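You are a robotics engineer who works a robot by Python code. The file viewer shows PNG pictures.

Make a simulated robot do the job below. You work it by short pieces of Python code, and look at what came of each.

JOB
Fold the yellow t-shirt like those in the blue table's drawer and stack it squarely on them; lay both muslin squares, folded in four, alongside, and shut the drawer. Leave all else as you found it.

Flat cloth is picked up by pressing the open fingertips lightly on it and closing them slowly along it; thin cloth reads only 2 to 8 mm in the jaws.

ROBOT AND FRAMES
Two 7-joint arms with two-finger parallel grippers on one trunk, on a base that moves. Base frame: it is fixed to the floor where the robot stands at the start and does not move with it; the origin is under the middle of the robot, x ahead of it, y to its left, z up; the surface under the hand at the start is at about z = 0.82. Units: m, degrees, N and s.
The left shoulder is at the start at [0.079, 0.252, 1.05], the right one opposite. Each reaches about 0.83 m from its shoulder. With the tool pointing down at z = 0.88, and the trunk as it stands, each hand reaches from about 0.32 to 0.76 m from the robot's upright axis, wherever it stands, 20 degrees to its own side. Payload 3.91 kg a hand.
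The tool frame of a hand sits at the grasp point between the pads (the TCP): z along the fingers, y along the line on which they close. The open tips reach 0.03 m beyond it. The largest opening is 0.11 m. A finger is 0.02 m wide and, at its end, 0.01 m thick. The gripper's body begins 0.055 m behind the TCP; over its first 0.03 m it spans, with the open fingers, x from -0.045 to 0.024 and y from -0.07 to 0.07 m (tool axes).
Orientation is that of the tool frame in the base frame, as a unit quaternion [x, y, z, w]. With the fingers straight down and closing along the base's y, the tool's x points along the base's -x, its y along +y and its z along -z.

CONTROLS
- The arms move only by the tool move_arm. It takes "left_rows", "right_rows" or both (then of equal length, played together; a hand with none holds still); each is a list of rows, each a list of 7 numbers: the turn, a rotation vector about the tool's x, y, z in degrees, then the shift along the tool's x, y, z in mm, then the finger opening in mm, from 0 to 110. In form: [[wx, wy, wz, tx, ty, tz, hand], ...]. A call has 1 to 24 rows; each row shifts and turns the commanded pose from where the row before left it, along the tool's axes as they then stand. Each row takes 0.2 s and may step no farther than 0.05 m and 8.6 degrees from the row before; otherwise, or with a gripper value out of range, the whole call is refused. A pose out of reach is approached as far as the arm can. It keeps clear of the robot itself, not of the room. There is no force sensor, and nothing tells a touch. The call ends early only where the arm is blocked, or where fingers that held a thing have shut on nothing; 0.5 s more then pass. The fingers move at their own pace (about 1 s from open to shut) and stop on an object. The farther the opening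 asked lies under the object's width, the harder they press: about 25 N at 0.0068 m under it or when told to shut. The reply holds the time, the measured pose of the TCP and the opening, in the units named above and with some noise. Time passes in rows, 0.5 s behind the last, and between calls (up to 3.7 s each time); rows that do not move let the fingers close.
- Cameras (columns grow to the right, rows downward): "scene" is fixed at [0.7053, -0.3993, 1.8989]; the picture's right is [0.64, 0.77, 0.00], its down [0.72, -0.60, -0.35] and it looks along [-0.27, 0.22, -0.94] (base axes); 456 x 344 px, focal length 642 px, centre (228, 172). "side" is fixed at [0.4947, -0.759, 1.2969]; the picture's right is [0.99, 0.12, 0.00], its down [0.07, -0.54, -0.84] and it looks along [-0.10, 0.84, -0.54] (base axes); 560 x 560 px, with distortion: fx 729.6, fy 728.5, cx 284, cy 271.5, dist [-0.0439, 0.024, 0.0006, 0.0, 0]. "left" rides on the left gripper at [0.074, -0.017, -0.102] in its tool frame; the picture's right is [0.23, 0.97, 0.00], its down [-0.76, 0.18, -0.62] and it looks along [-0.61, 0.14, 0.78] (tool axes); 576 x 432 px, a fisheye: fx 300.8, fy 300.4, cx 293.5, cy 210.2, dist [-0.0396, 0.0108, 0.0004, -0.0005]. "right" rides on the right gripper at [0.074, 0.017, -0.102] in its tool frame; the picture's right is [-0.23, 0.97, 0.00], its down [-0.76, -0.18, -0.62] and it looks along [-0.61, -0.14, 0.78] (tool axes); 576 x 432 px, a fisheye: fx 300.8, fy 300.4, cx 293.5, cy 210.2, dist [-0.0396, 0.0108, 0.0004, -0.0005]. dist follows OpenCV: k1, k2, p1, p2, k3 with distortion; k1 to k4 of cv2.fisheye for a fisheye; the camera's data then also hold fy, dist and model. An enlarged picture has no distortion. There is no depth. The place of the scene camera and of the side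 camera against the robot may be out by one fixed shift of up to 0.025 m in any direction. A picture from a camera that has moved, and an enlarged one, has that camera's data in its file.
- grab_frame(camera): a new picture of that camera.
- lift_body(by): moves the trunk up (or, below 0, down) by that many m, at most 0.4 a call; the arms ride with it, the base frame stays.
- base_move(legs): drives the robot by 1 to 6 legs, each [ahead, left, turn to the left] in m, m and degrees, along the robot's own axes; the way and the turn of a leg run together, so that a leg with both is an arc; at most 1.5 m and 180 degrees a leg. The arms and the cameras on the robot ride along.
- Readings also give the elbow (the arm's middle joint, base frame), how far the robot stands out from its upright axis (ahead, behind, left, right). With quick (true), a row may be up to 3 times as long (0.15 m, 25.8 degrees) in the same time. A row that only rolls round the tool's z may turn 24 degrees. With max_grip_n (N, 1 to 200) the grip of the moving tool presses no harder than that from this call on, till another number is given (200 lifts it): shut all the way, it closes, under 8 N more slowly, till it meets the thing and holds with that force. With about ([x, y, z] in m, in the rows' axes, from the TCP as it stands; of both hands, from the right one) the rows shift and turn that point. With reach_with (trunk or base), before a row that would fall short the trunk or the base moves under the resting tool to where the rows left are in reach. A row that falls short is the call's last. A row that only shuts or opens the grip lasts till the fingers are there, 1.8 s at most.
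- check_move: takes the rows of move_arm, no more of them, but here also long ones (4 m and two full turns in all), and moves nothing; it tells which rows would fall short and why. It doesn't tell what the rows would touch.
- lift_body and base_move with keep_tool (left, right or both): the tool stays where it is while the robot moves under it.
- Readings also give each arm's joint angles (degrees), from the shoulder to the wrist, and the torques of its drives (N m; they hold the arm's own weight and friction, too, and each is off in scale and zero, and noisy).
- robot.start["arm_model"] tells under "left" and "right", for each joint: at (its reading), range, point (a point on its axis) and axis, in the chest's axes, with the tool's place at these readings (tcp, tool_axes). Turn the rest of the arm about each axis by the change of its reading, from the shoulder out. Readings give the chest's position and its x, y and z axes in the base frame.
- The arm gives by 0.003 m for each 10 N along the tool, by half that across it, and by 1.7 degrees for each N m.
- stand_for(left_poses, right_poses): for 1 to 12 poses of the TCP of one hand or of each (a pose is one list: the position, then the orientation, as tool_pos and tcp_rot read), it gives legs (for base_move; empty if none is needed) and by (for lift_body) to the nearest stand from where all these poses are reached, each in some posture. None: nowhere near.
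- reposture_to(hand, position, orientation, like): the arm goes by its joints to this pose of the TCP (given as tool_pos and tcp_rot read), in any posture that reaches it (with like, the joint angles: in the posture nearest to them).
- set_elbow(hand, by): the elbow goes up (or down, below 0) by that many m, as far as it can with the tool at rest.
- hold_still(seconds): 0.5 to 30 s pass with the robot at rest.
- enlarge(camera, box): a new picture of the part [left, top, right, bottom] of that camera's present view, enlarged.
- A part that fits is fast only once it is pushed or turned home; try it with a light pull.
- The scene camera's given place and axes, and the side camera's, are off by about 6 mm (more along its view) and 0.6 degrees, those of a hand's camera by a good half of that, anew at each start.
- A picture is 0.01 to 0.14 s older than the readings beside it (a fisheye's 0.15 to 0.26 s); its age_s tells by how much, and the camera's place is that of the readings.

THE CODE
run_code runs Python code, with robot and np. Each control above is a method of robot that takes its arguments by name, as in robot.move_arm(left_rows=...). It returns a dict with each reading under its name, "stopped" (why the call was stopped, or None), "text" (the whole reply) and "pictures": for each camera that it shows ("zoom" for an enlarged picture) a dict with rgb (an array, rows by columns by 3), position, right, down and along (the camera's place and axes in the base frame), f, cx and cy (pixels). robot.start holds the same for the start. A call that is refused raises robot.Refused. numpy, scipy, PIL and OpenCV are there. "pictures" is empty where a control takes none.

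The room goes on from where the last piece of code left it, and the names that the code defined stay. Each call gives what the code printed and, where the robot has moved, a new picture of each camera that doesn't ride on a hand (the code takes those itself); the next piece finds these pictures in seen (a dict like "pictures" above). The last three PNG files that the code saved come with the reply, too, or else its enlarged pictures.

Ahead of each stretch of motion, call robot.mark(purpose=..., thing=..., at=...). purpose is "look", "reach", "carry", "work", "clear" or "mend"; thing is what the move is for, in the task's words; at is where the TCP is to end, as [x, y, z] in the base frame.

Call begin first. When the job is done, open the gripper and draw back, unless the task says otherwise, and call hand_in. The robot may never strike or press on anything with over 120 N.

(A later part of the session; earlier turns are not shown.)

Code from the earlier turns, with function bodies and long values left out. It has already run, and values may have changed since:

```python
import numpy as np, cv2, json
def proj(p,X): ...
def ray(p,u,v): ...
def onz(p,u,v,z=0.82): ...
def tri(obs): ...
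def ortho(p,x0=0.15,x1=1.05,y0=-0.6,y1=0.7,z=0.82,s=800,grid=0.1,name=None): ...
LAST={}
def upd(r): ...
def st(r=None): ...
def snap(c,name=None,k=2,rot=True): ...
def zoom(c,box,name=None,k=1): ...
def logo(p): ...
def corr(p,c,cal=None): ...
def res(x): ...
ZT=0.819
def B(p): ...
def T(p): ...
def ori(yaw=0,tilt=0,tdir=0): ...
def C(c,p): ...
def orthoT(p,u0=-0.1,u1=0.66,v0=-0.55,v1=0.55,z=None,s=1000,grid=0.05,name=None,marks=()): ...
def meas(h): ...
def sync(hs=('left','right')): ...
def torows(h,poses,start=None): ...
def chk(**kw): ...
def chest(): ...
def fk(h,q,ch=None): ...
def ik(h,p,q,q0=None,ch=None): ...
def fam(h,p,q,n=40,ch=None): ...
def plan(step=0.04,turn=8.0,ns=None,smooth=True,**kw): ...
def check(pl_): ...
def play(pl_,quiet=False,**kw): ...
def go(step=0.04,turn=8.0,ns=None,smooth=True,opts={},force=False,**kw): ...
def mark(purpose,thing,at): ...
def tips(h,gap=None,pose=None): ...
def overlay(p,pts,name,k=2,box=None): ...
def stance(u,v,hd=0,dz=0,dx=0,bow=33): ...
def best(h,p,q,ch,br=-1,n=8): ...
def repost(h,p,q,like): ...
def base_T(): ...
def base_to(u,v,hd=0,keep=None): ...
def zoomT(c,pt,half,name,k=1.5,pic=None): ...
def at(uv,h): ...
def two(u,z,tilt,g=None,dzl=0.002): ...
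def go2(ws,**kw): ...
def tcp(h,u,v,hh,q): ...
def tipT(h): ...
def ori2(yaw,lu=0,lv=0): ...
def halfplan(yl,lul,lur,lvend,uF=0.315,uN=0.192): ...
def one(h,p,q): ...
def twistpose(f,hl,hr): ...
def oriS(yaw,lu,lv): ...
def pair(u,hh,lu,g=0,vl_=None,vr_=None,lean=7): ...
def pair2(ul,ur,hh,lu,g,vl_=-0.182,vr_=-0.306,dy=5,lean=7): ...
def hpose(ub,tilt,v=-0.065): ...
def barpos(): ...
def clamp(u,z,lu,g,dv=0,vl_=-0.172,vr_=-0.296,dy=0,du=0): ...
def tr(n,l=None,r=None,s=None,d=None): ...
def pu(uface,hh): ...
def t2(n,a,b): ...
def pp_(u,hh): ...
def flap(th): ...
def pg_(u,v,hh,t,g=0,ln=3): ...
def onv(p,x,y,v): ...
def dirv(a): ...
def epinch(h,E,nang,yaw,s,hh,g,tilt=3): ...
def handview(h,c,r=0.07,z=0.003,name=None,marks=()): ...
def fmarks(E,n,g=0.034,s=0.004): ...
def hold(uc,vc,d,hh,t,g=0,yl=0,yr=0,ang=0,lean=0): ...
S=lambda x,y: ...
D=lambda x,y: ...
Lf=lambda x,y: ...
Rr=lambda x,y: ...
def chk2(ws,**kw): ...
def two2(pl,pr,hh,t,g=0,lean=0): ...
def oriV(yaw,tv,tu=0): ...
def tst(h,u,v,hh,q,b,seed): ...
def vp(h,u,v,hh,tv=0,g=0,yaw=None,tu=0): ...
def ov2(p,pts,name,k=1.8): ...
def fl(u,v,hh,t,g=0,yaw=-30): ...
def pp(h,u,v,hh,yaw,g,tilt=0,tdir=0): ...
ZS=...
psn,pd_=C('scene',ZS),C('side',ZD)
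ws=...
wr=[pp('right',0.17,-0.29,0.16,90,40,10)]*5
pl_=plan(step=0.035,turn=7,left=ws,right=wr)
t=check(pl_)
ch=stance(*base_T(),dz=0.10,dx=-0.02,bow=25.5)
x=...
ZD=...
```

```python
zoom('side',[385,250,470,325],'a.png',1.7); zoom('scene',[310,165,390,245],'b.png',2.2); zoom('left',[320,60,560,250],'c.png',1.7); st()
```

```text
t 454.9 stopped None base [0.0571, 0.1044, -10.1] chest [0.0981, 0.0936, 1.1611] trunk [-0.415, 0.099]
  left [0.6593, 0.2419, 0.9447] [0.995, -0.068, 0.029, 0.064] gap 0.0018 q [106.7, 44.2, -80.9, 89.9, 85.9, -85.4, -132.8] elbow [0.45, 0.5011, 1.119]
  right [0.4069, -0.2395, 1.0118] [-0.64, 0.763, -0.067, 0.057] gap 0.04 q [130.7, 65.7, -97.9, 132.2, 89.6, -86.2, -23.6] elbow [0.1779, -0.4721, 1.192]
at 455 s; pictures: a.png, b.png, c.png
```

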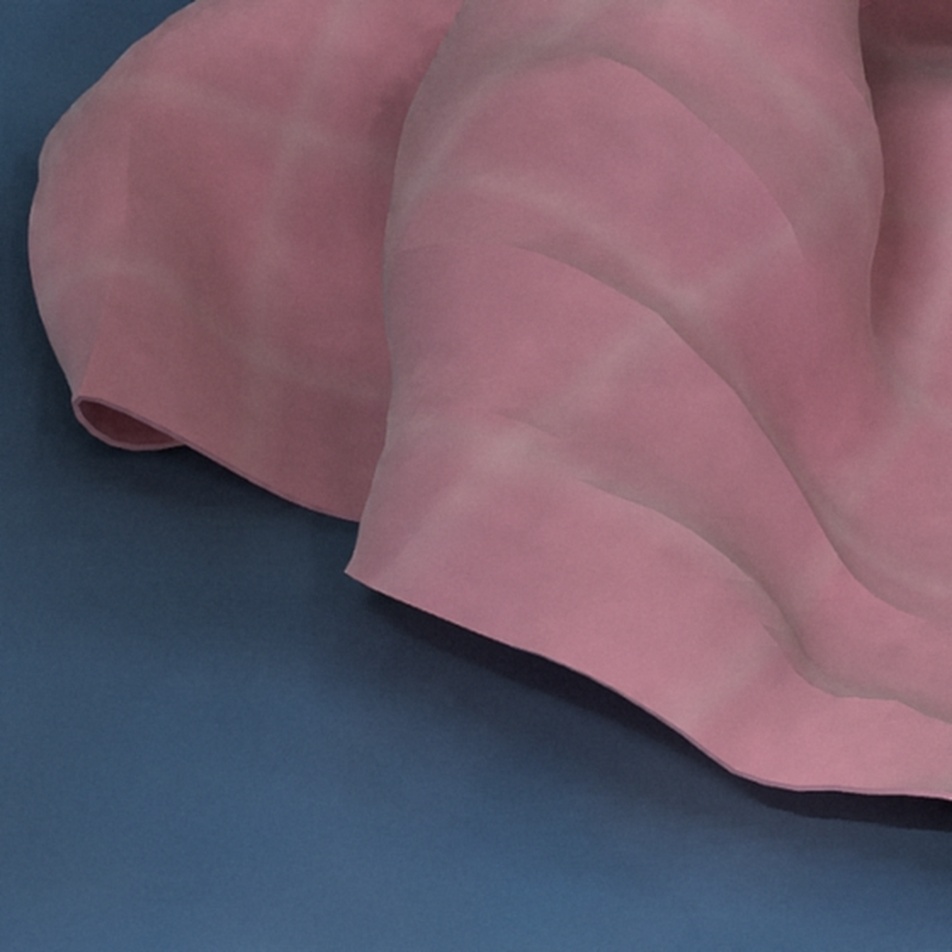

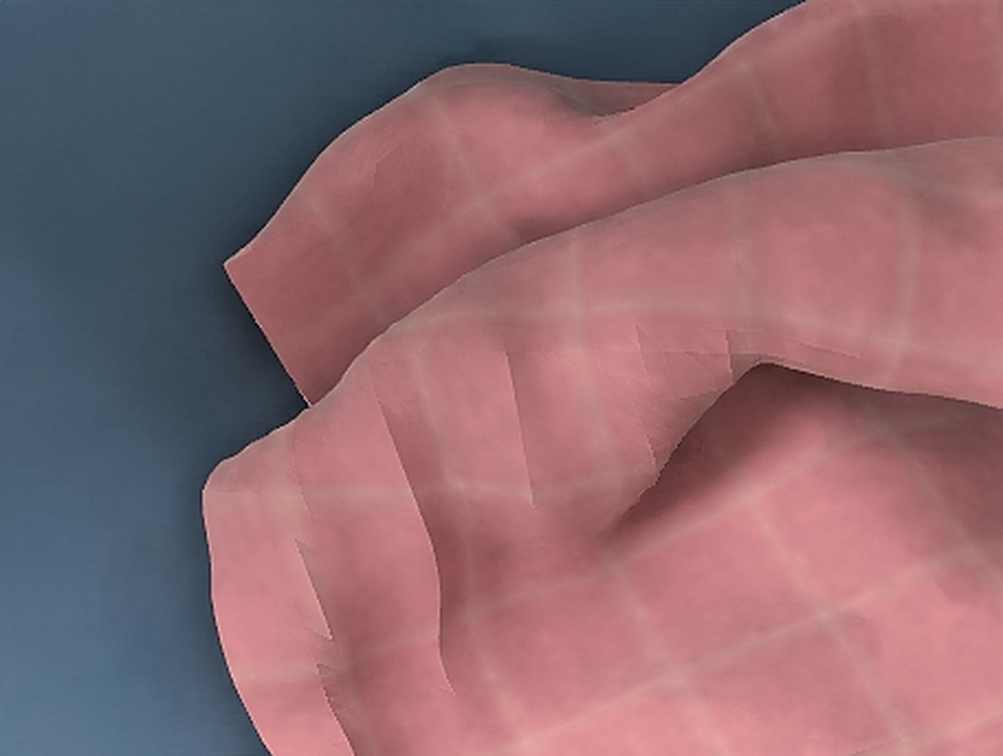

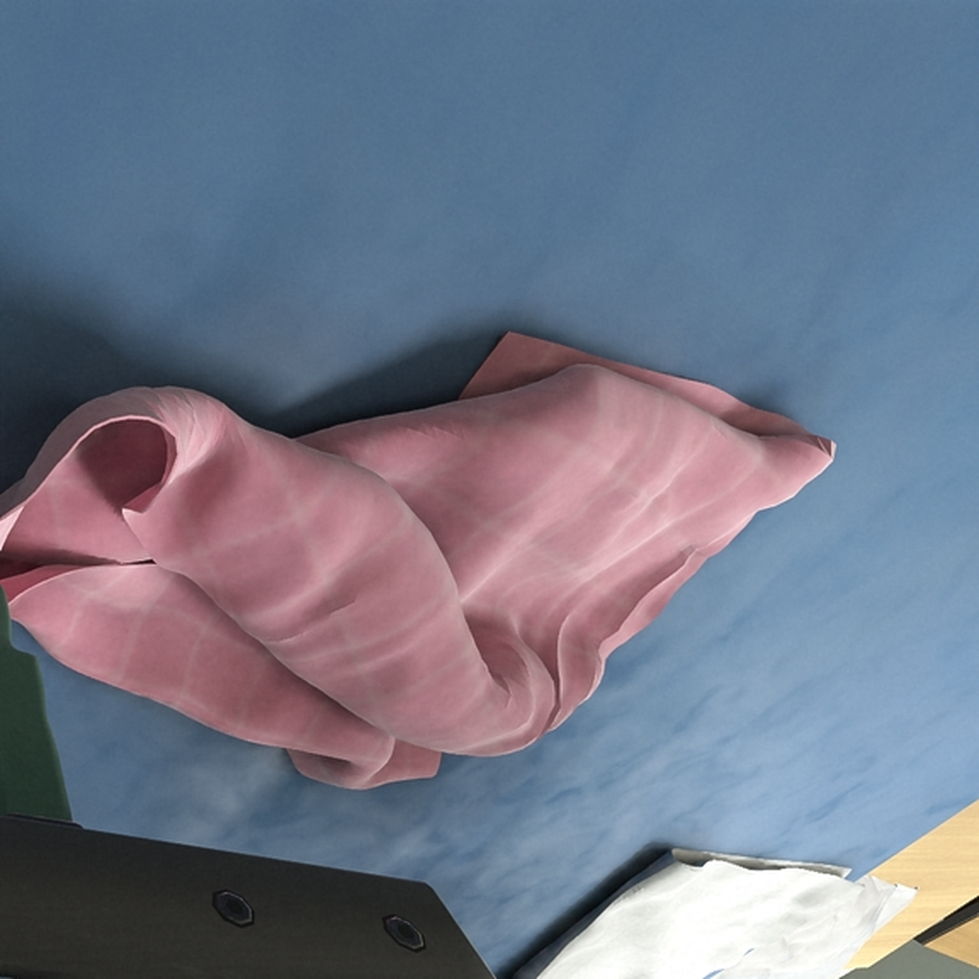

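```python
PP=np.array([0.312,-0.099])
mark('reach','pink muslin square: hem of the top lobe',epinch('right',PP,80,-5,0.004,0.003,36,0)[0])
go(step=0.035,right=[pp('right',0.25,-0.20,0.12,45,38,5),epinch('right',PP,80,-5,0.0,0.045,36,0)])
handview('right',PP+[0,0.02],r=0.07,z=0.012,name='a.png',marks=fmarks(PP,80,0.036,0.004)); ZR=zoom('right',[180,50,420,240],'b.png',1.5)
```

```text
right at [ 0.3119 -0.0988  0.8974] err mm [-0.1  0.2  0.7] deg 0.3 gap 0.0367 q [116.0, 20.0, -102.0, 82.0, 92.0, -78.0, 67.0] elb [ 0.14 -0.35  1.15]
at 458 s; pictures: scene, side, a.png, b.png
```

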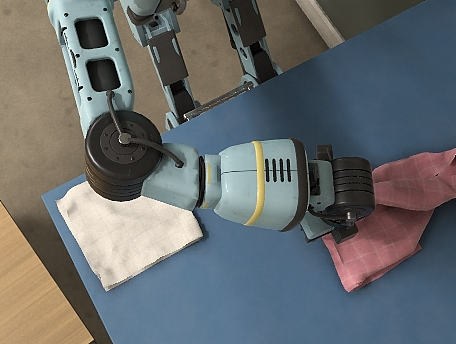

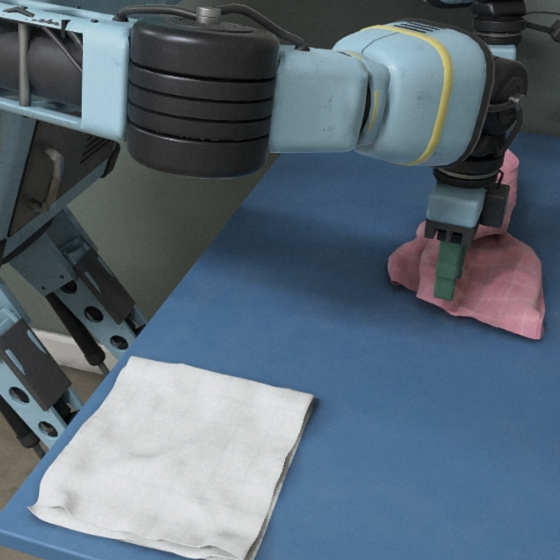

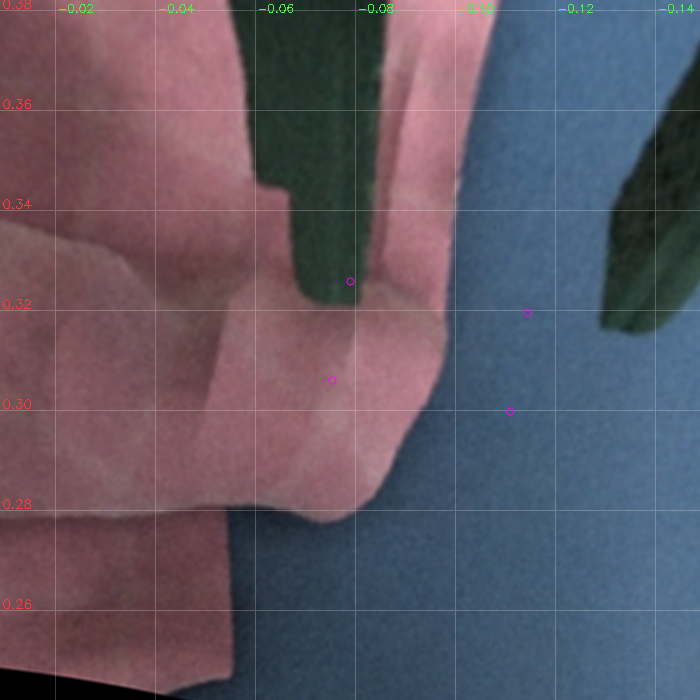

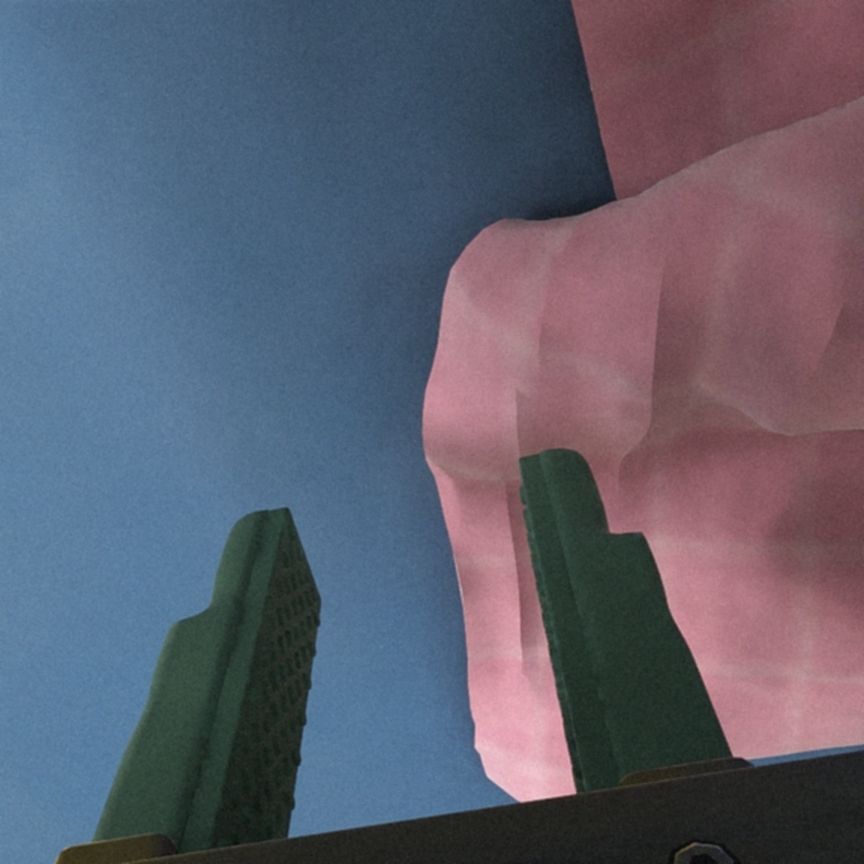

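```python
PP=np.array([0.311,-0.095])
go(step=0.015,right=[epinch('right',PP,85,-5,0.005,0.0,38,0.4)])
mark('work','pink muslin square: lift the top lobe off the corner',pp('right',0.38,-0.03,0.12,-5,0)[0])
go(step=0.006,ns=[8,1],smooth=False,right=[epinch('right',PP,85,-5,0.024,0.0008,0,0.4),(None,None,0)])
if LAST['right_finger_gap']>0.0008:
    go(step=[0.02,0.03],right=[pp('right',0.32,-0.068,0.045,-5,0),pp('right',0.375,-0.035,0.13,-5,0,5)])
zoom('side',[360,170,560,370],'a.png',1.8); snap('right','b.png',1.5); zoom('left',[320,60,560,250],'c.png',1.7)
```

```text
right at [ 0.3114 -0.0896  0.8536] err mm [-0.   0.7  1.9] deg 0.3 gap 0.0367 q [111.0, 18.0, -102.0, 79.0, 88.0, -75.0, 67.0] elb [ 0.15 -0.34  1.12]
right at [ 0.313  -0.0715  0.8539] err mm [-0.1 -0.2  1.4] deg 0.1 gap 0.0 q [111.0, 14.0, -103.0, 76.0, 89.0, -75.0, 67.0] elb [ 0.15 -0.32  1.12]
at 461 s; pictures: scene, side, a.png, b.png, c.png
```

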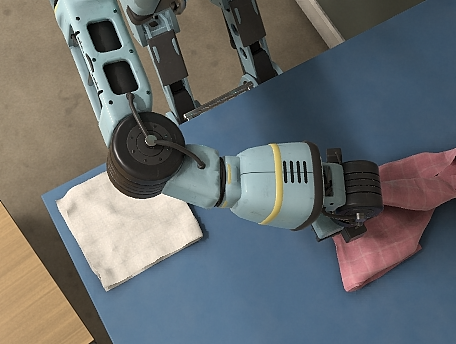

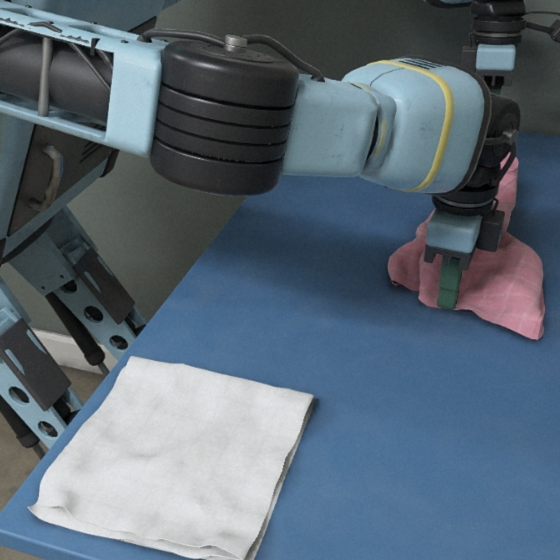

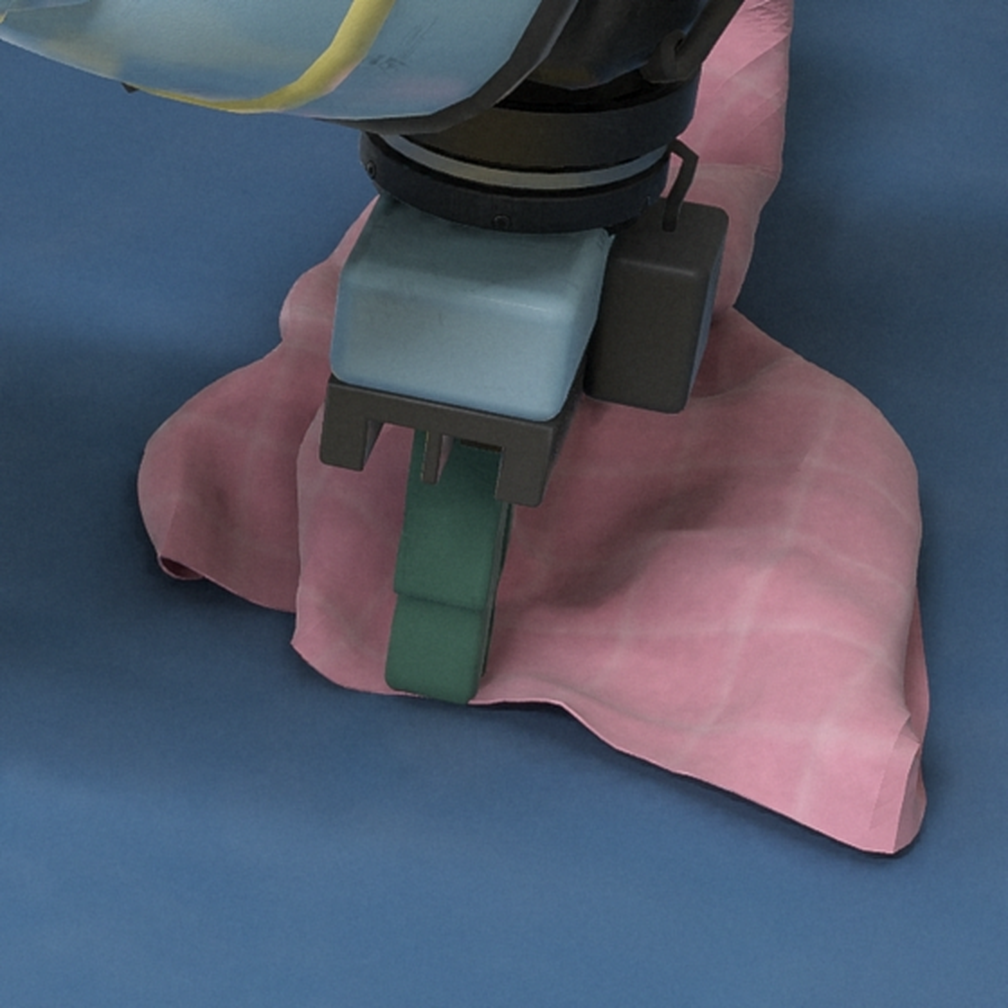

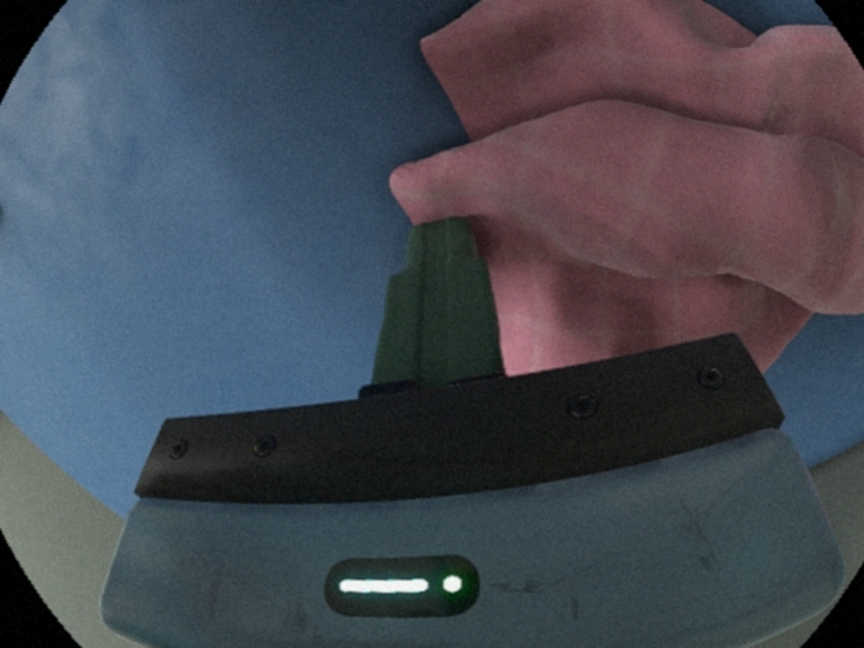

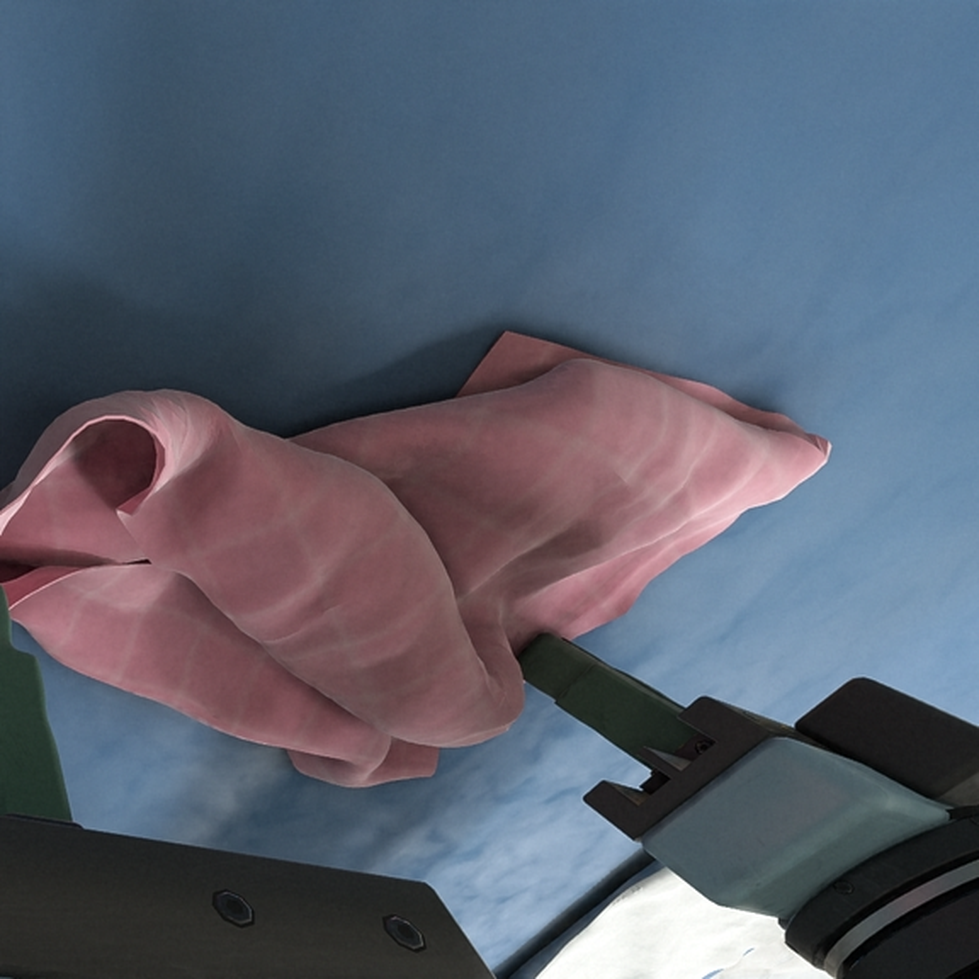

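```python
mark('mend','pink muslin square: ridge of the top lobe',pp('right',0.30,-0.045,0.01,85,50)[0])
go(step=[0.015,0.03],right=[pp('right',0.312,-0.073,0.03,-2,14),pp('right',0.298,-0.05,0.055,80,54)])
handview('right',(0.30,-0.04),r=0.07,z=0.015,name='a.png',marks=fmarks((0.298,-0.05),-10,0.054,0.0)); ZR=zoom('right',[180,50,420,240],'b.png',1.5)
```

```text
right at [ 0.2974 -0.0494  0.9077] err mm [-0.6  0.6  1. ] deg 0.4 gap 0.054 q [116.0, 13.0, -100.0, 81.0, 92.0, -80.0, -13.0] elb [ 0.15 -0.32  1.15]
at 464 s; pictures: scene, side, a.png, b.png
```

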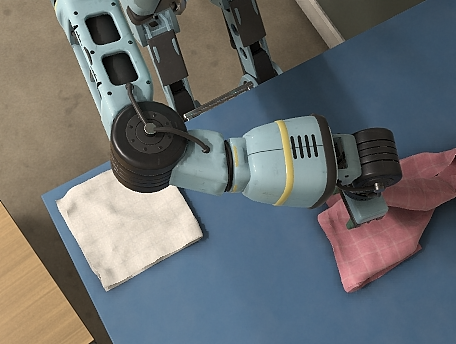

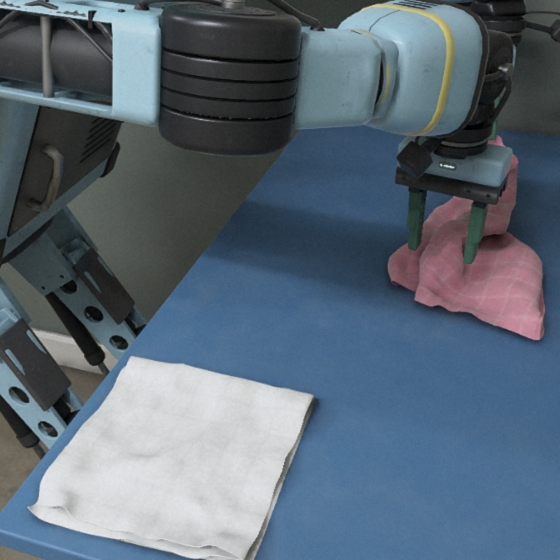

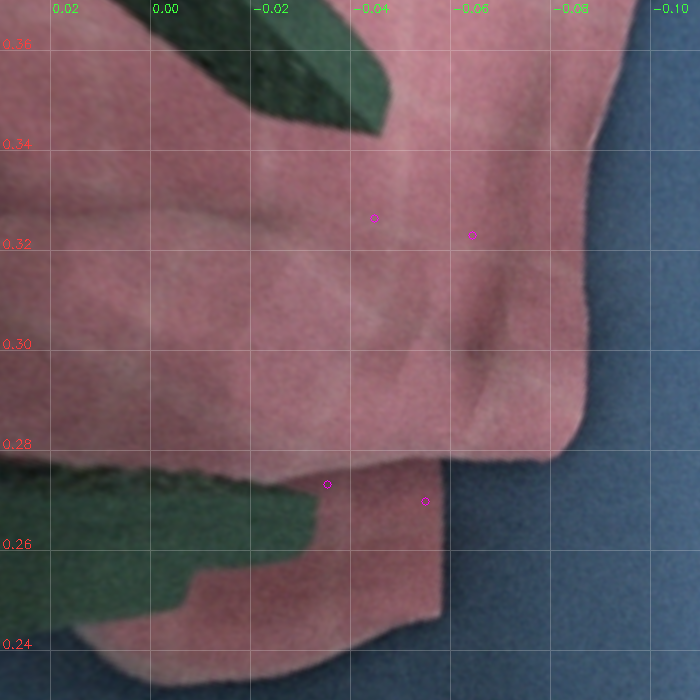

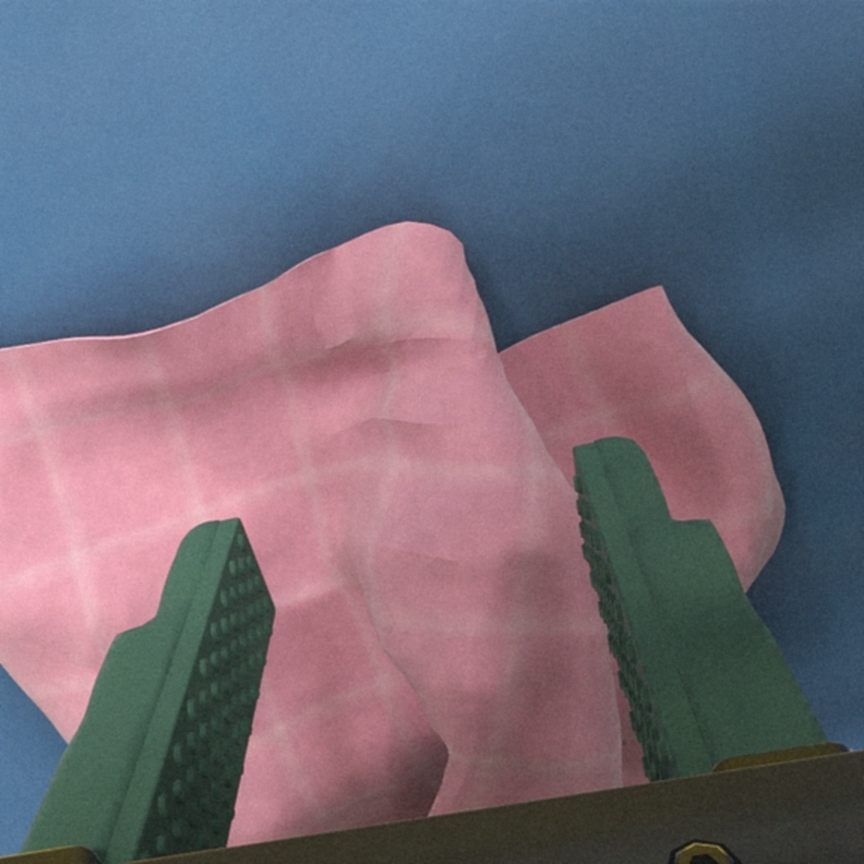

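```python
go(step=0.016,right=[pp('right',0.301,-0.036,0.0105,85,62)])
mark('work','pink muslin square: lift the top lobe off the corner',pp('right',0.39,0.0,0.12,85,0)[0])
go(step=0.006,ns=[6,1],smooth=False,right=[pp('right',0.305,-0.036,0.0105,85,0),(None,None,0)])
if LAST['right_finger_gap']>0.0008:
    go(step=[0.02,0.03],right=[pp('right',0.313,-0.034,0.05,85,0),pp('right',0.375,-0.015,0.125,80,0,5)])
zoom('side',[360,170,560,370],'a.png',1.8); snap('right','b.png',1.5); zoom('left',[320,60,560,250],'c.png',1.7)
```

```text
right at [ 0.3007 -0.035   0.8628] err mm [-0.3  1.   0.6] deg 0.1 gap 0.0619 q [111.0, 10.0, -101.0, 75.0, 89.0, -78.0, -19.0] elb [ 0.15 -0.3   1.12]
right at [ 0.3052 -0.0352  0.8634] err mm [0.2 0.8 1.2] deg 0.3 gap 0.0025 q [111.0, 10.0, -101.0, 74.0, 89.0, -78.0, -20.0] elb [ 0.15 -0.29  1.12]
right at [ 0.3718 -0.0149  0.9769] err mm [-0.6  0.1  0.3] deg 0.3 gap 0.0025 q [120.0, 2.0, -97.0, 56.0, 93.0, -84.0, -25.0] elb [ 0.15 -0.25  1.18]
at 480 s; pictures: scene, side, a.png, b.png, c.png
```

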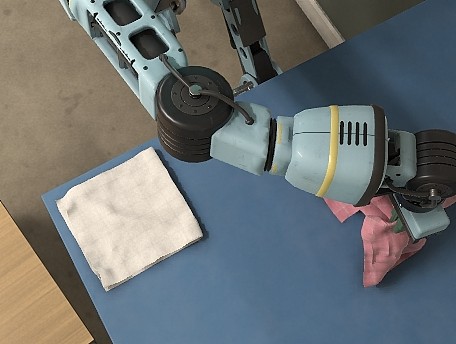

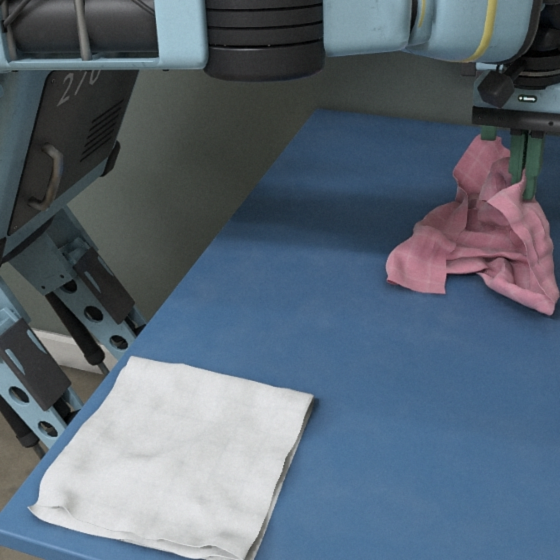

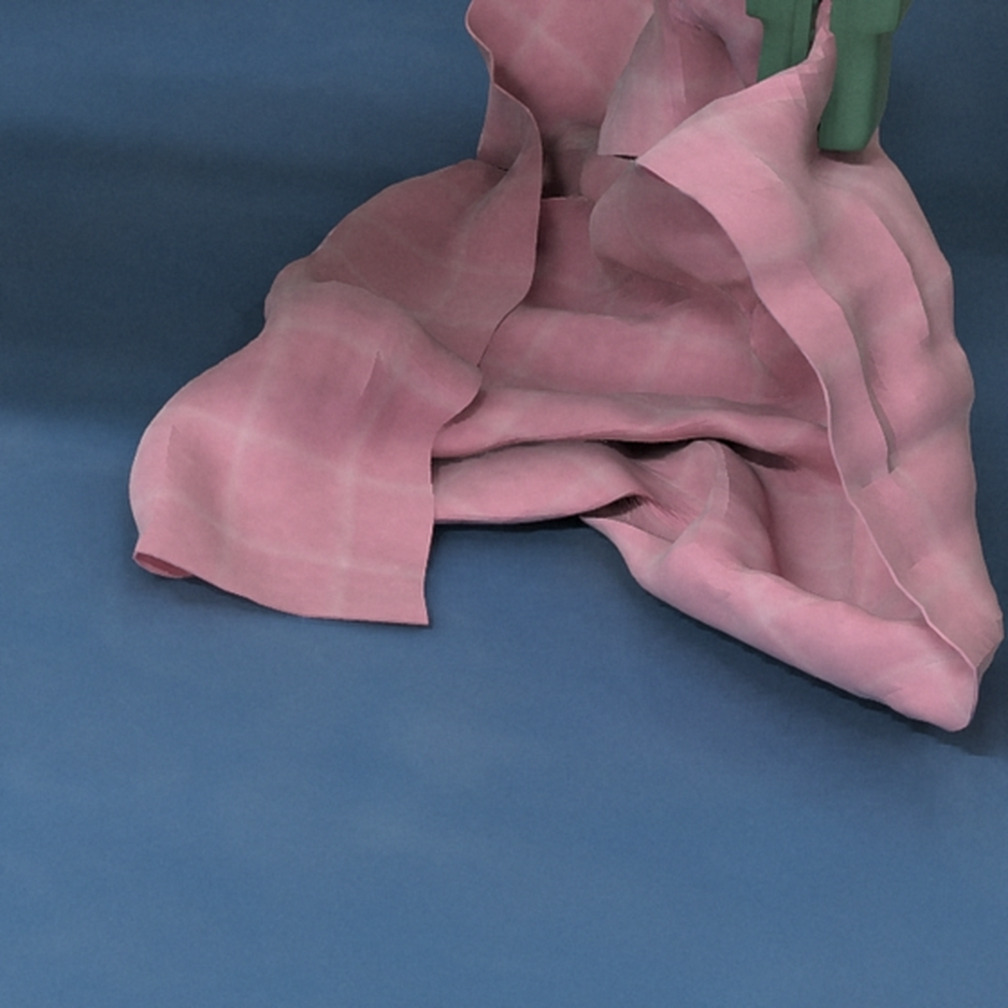

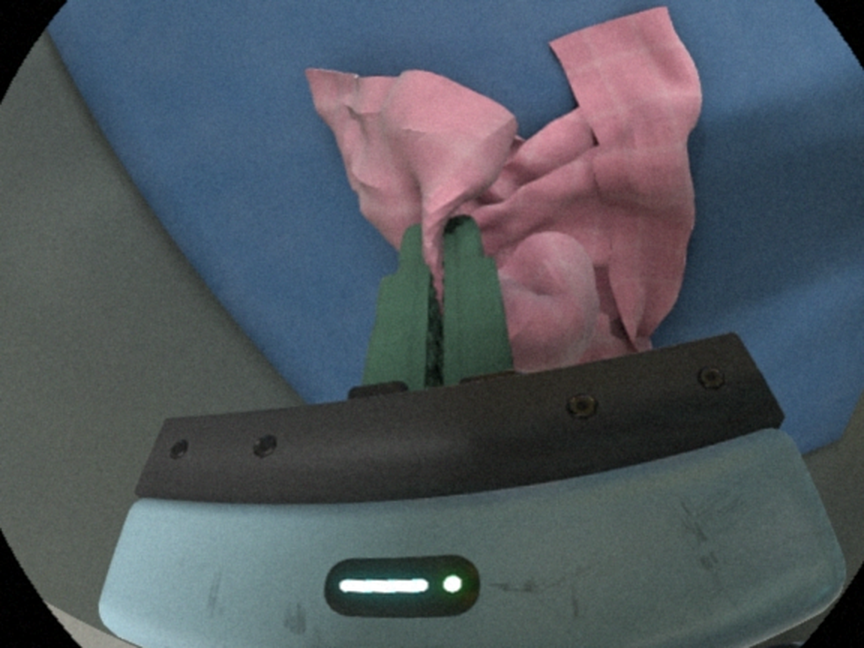

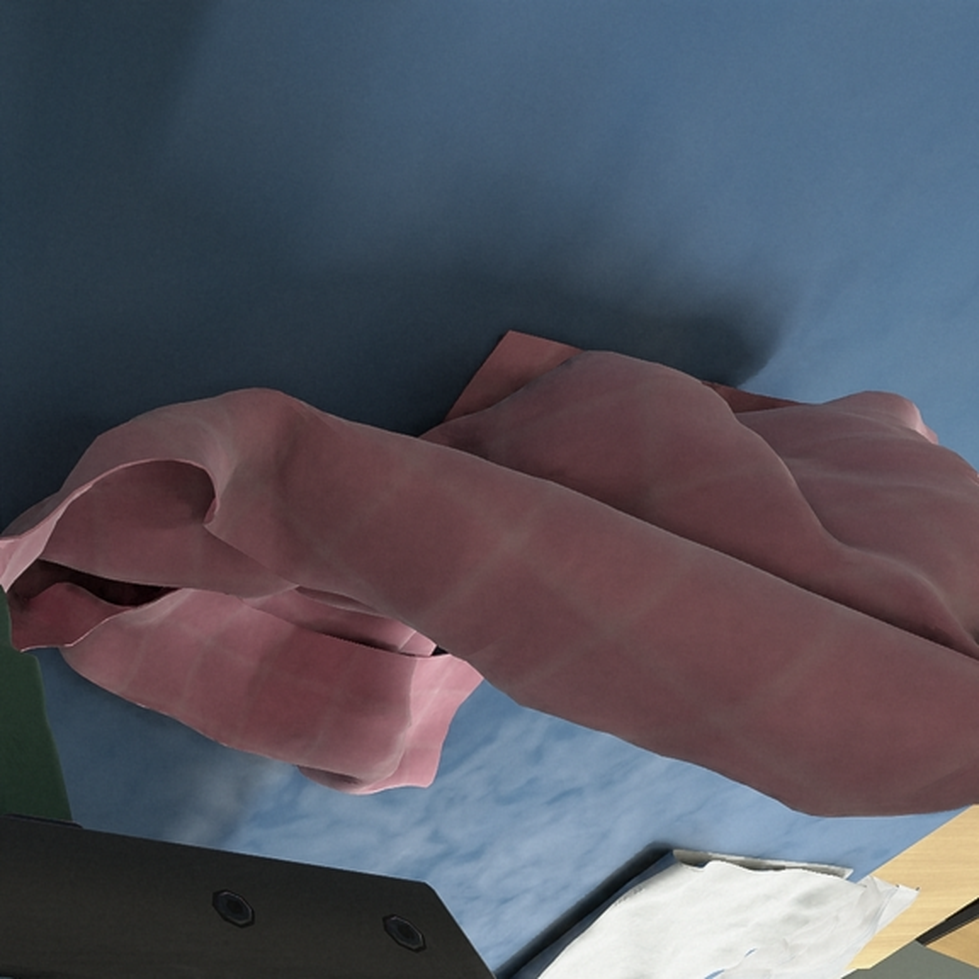

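```python
ZD=zoom('side',[360,170,560,370]); pd_=C('side',ZD); pr=C('right',snap('right'))
X,e=tri([(pd_,428/1.8,625/1.8),(pr,551/1.5,43/1.5)]); print(T(X).round(4),e)
KB=T(X)[:2]
ok=go(step=[0.03,0.02],right=[pp('right',0.43,-0.005,0.085,78,0,12),pp('right',0.445,0.0,0.04,75,0,15)])
if ok:
    mark('reach','pink muslin square: second corner',epinch('right',KB,135,45,0.006,0,40,0)[0])
    go(step=[0.01,0.03,0.03],ns=[3,2,3],right=[pp('right',0.445,0.0,0.05,75,36,15),pp('right',0.40,-0.04,0.10,62,40,8),epinch('right',KB,135,45,0.004,0.035,40,0)])
    handview('right',KB+[-0.01,0.01],r=0.06,z=0.005,name='a.png',marks=fmarks(KB,135,0.04,0.006)); ZR=zoom('right',[180,50,420,240],'b.png',1.5)
```

```text
[ 0.3098 -0.0499  0.817 ] [0.000544052781538062, 0.000544052781538233]
right at [4.374e-01 5.000e-04 8.915e-01] err mm [0.2 0.5 0.8] deg 0.3 gap 0.0025 q [110.0, -11.0, -99.0, 29.0, 84.0, -70.0, -32.0] elb [ 0.14 -0.17  1.12]
right at [ 0.3063 -0.0469  0.8874] err mm [-0.6  0.2  0.7] deg 0.4 gap 0.0403 q [113.0, 12.0, -100.0, 77.0, 90.0, -79.0, 20.0] elb [ 0.15 -0.31  1.13]
at 484 s; pictures: scene, side, a.png, b.png
```

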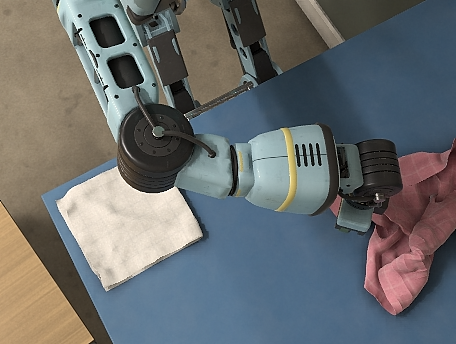

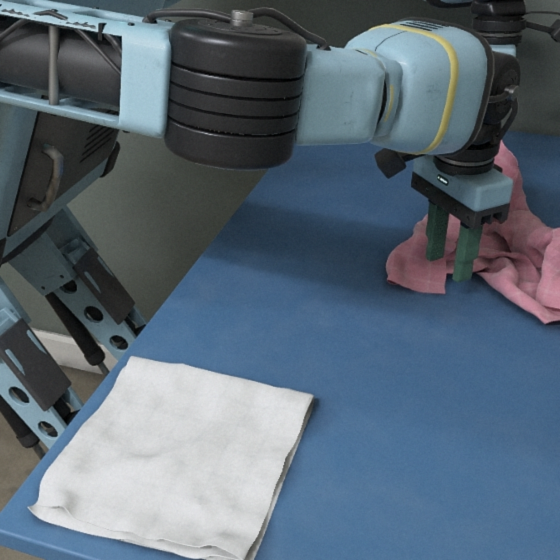

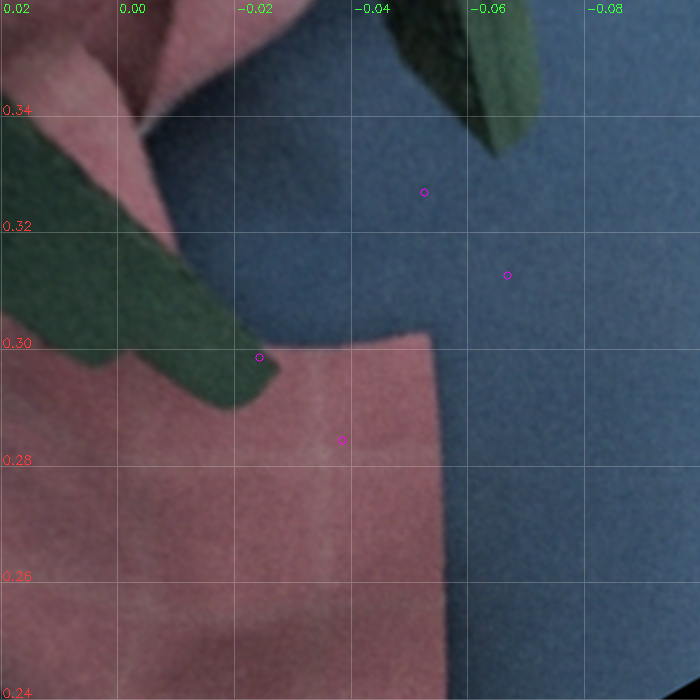

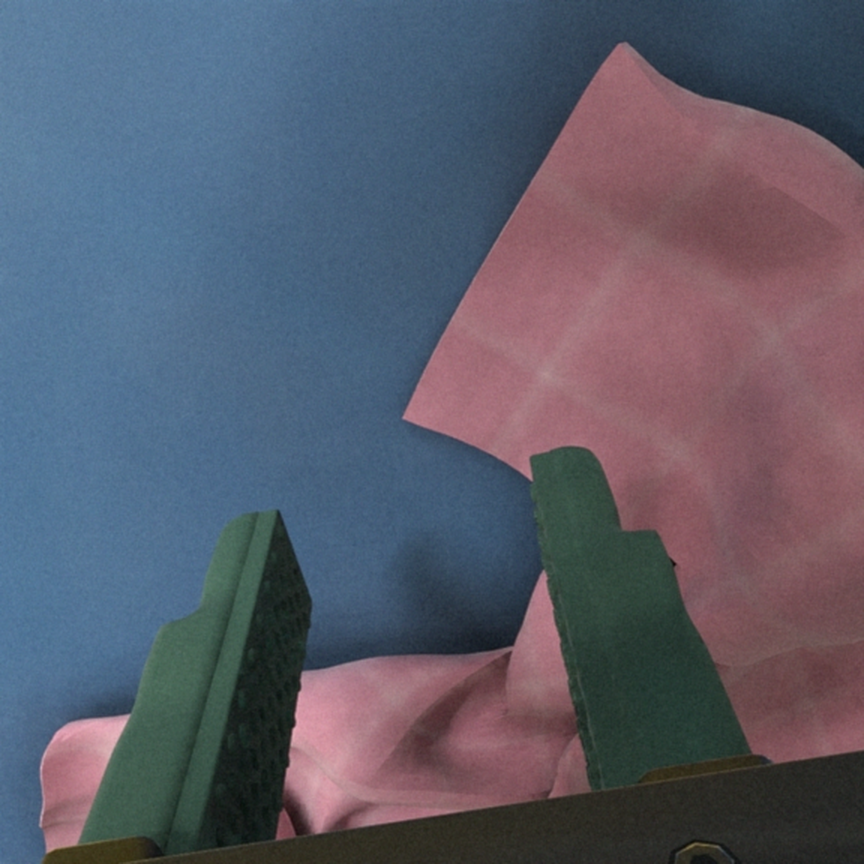

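```python
KB=np.array([0.304,-0.053])
go(step=0.014,right=[epinch('right',KB,135,45,0.010,-0.0015,40,0)])
mark('work','pink muslin square: pinch the second corner',epinch('right',KB,135,45,0.026,0,0,0)[0])
go(step=0.006,ns=[5],smooth=False,right=[epinch('right',KB,135,45,0.0185,-0.0015,18,0)])
zoom('right',[200,90,360,230],'b.png',1.3); zoom('side',[405,250,475,310],'a.png',1.3)
```

```text
right at [ 0.298  -0.0453  0.8543] err mm [1.1 0.6 4.1] deg 0.5 gap 0.04 q [111.0, 12.0, -103.0, 77.0, 89.0, -75.0, 22.0] elb [ 0.15 -0.31  1.12]
right at [ 0.2921 -0.0397  0.8541] err mm [1.2 0.2 3.9] deg 0.6 gap 0.0166 q [110.0, 11.0, -102.0, 78.0, 88.0, -76.0, 23.0] elb [ 0.15 -0.3   1.12]
at 487 s; pictures: scene, side, b.png, a.png
```

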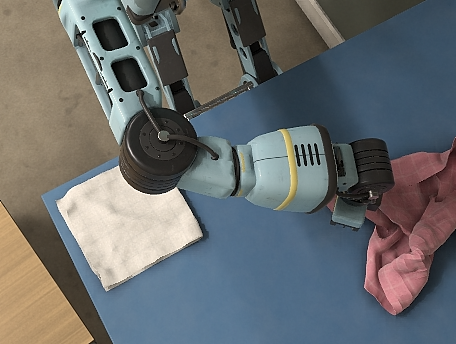

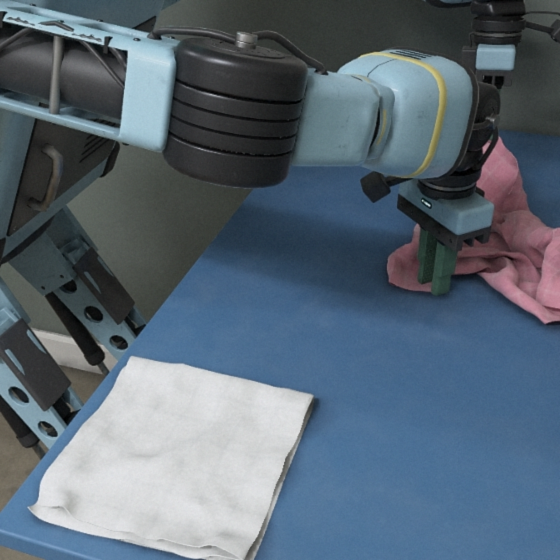

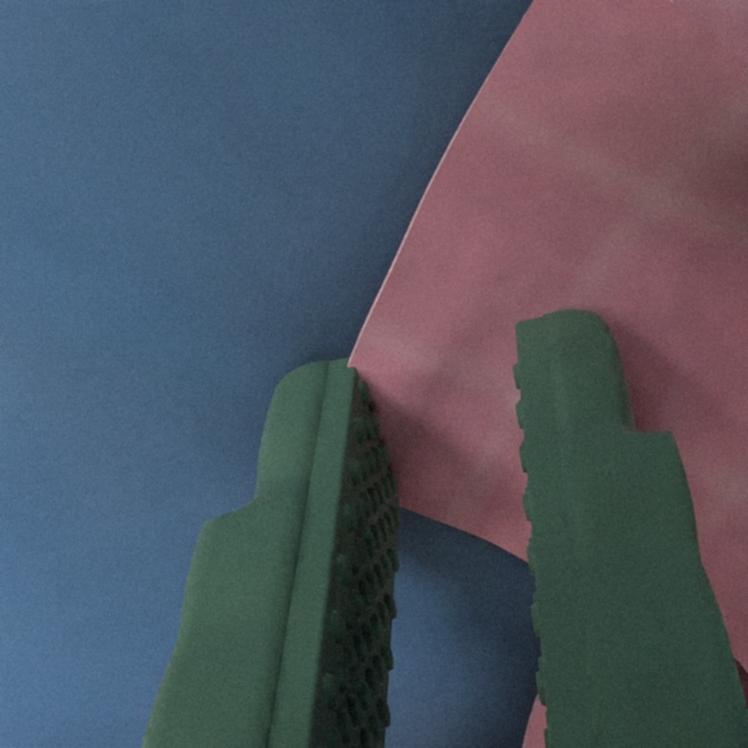

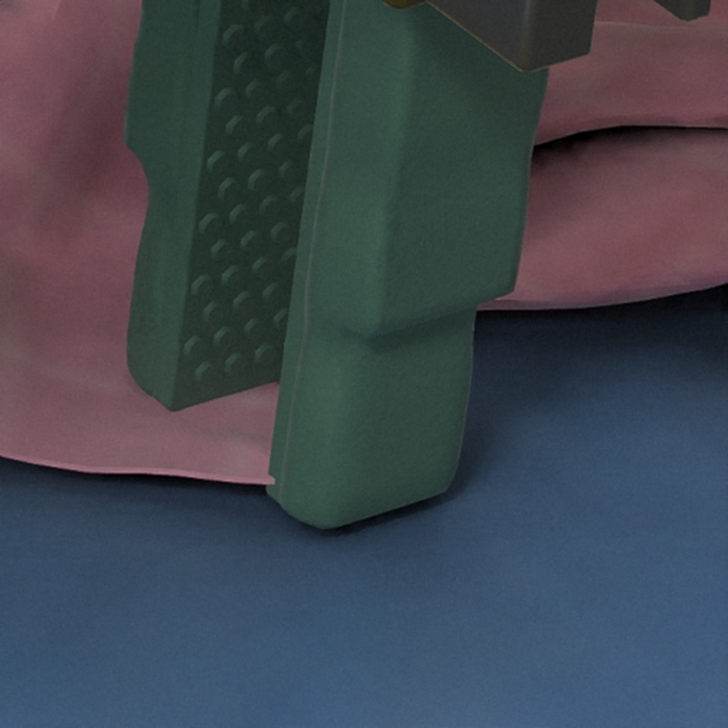

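```python
go(step=0.006,ns=[4,1],smooth=False,right=[epinch('right',KB,135,45,0.024,-0.001,0,0),(None,None,0)])
zoom('right',[200,90,360,230],'b.png',1.3); zoom('side',[405,250,475,310],'a.png',1.3)
```

```text
right at [ 0.2887 -0.0359  0.8542] err mm [1.7 0.1 3.5] deg 0.3 gap 0.0 q [110.0, 11.0, -102.0, 78.0, 88.0, -76.0, 23.0] elb [ 0.15 -0.3   1.12]
at 488 s; pictures: scene, side, b.png, a.png
```

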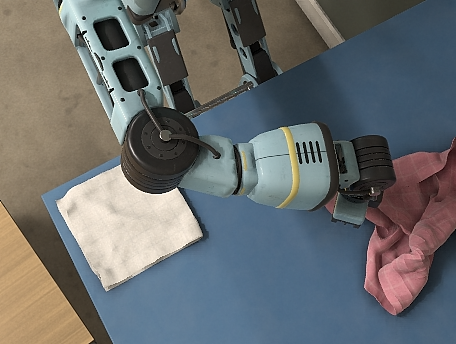

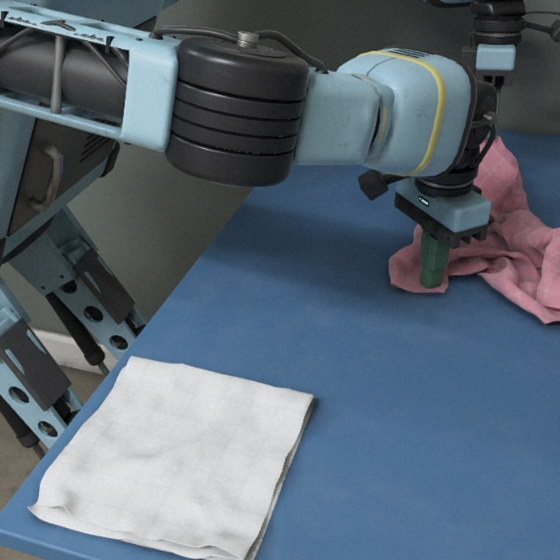

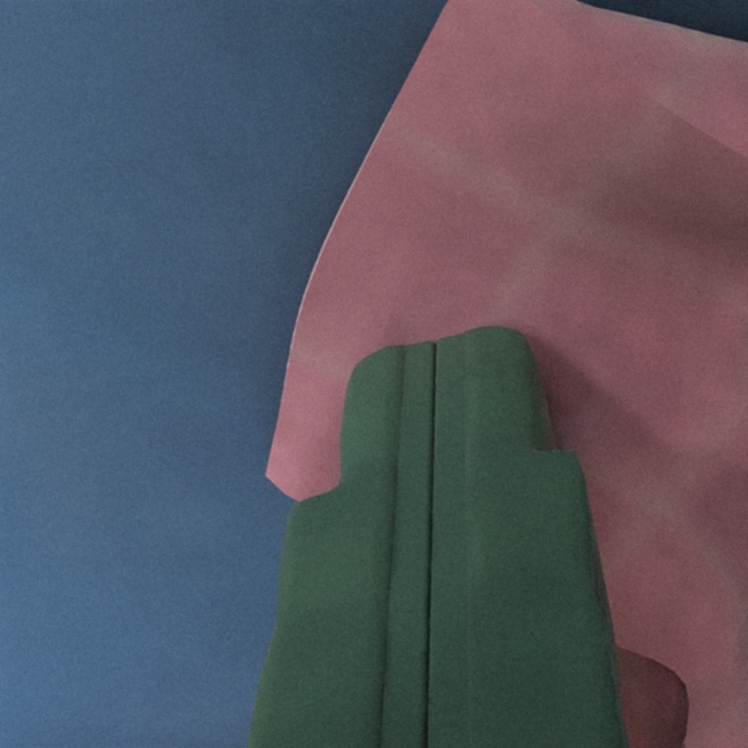

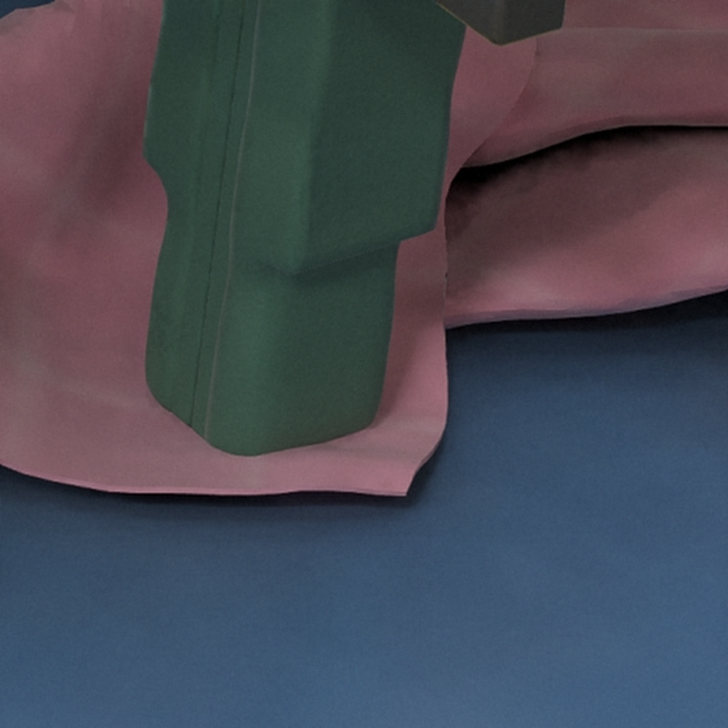

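```python
mark('mend','pink muslin square: second corner',epinch('right',KB,135,45,0.01,0.012,40,0)[0])
go(step=0.012,ns=[2,3],right=[epinch('right',KB,135,45,0.023,0.012,4,0),epinch('right',KB,135,45,0.012,0.015,42,0)])
ZR=zoom('right',[200,90,360,230],'b.png',1.3); ZD=zoom('side',[405,250,475,310],'a.png',1.3); handview('right',KB+[-0.01,0.01],r=0.05,z=0.004,name='c.png',marks=fmarks(KB,135,0.04,0.028));
```

```text
right at [ 0.2956 -0.044   0.8674] err mm [0.  0.6 0.7] deg 0.3 gap 0.0418 q [111.0, 12.0, -102.0, 78.0, 89.0, -77.0, 22.0] elb [ 0.15 -0.31  1.13]
at 489 s; pictures: scene, side, b.png, a.png, c.png
```

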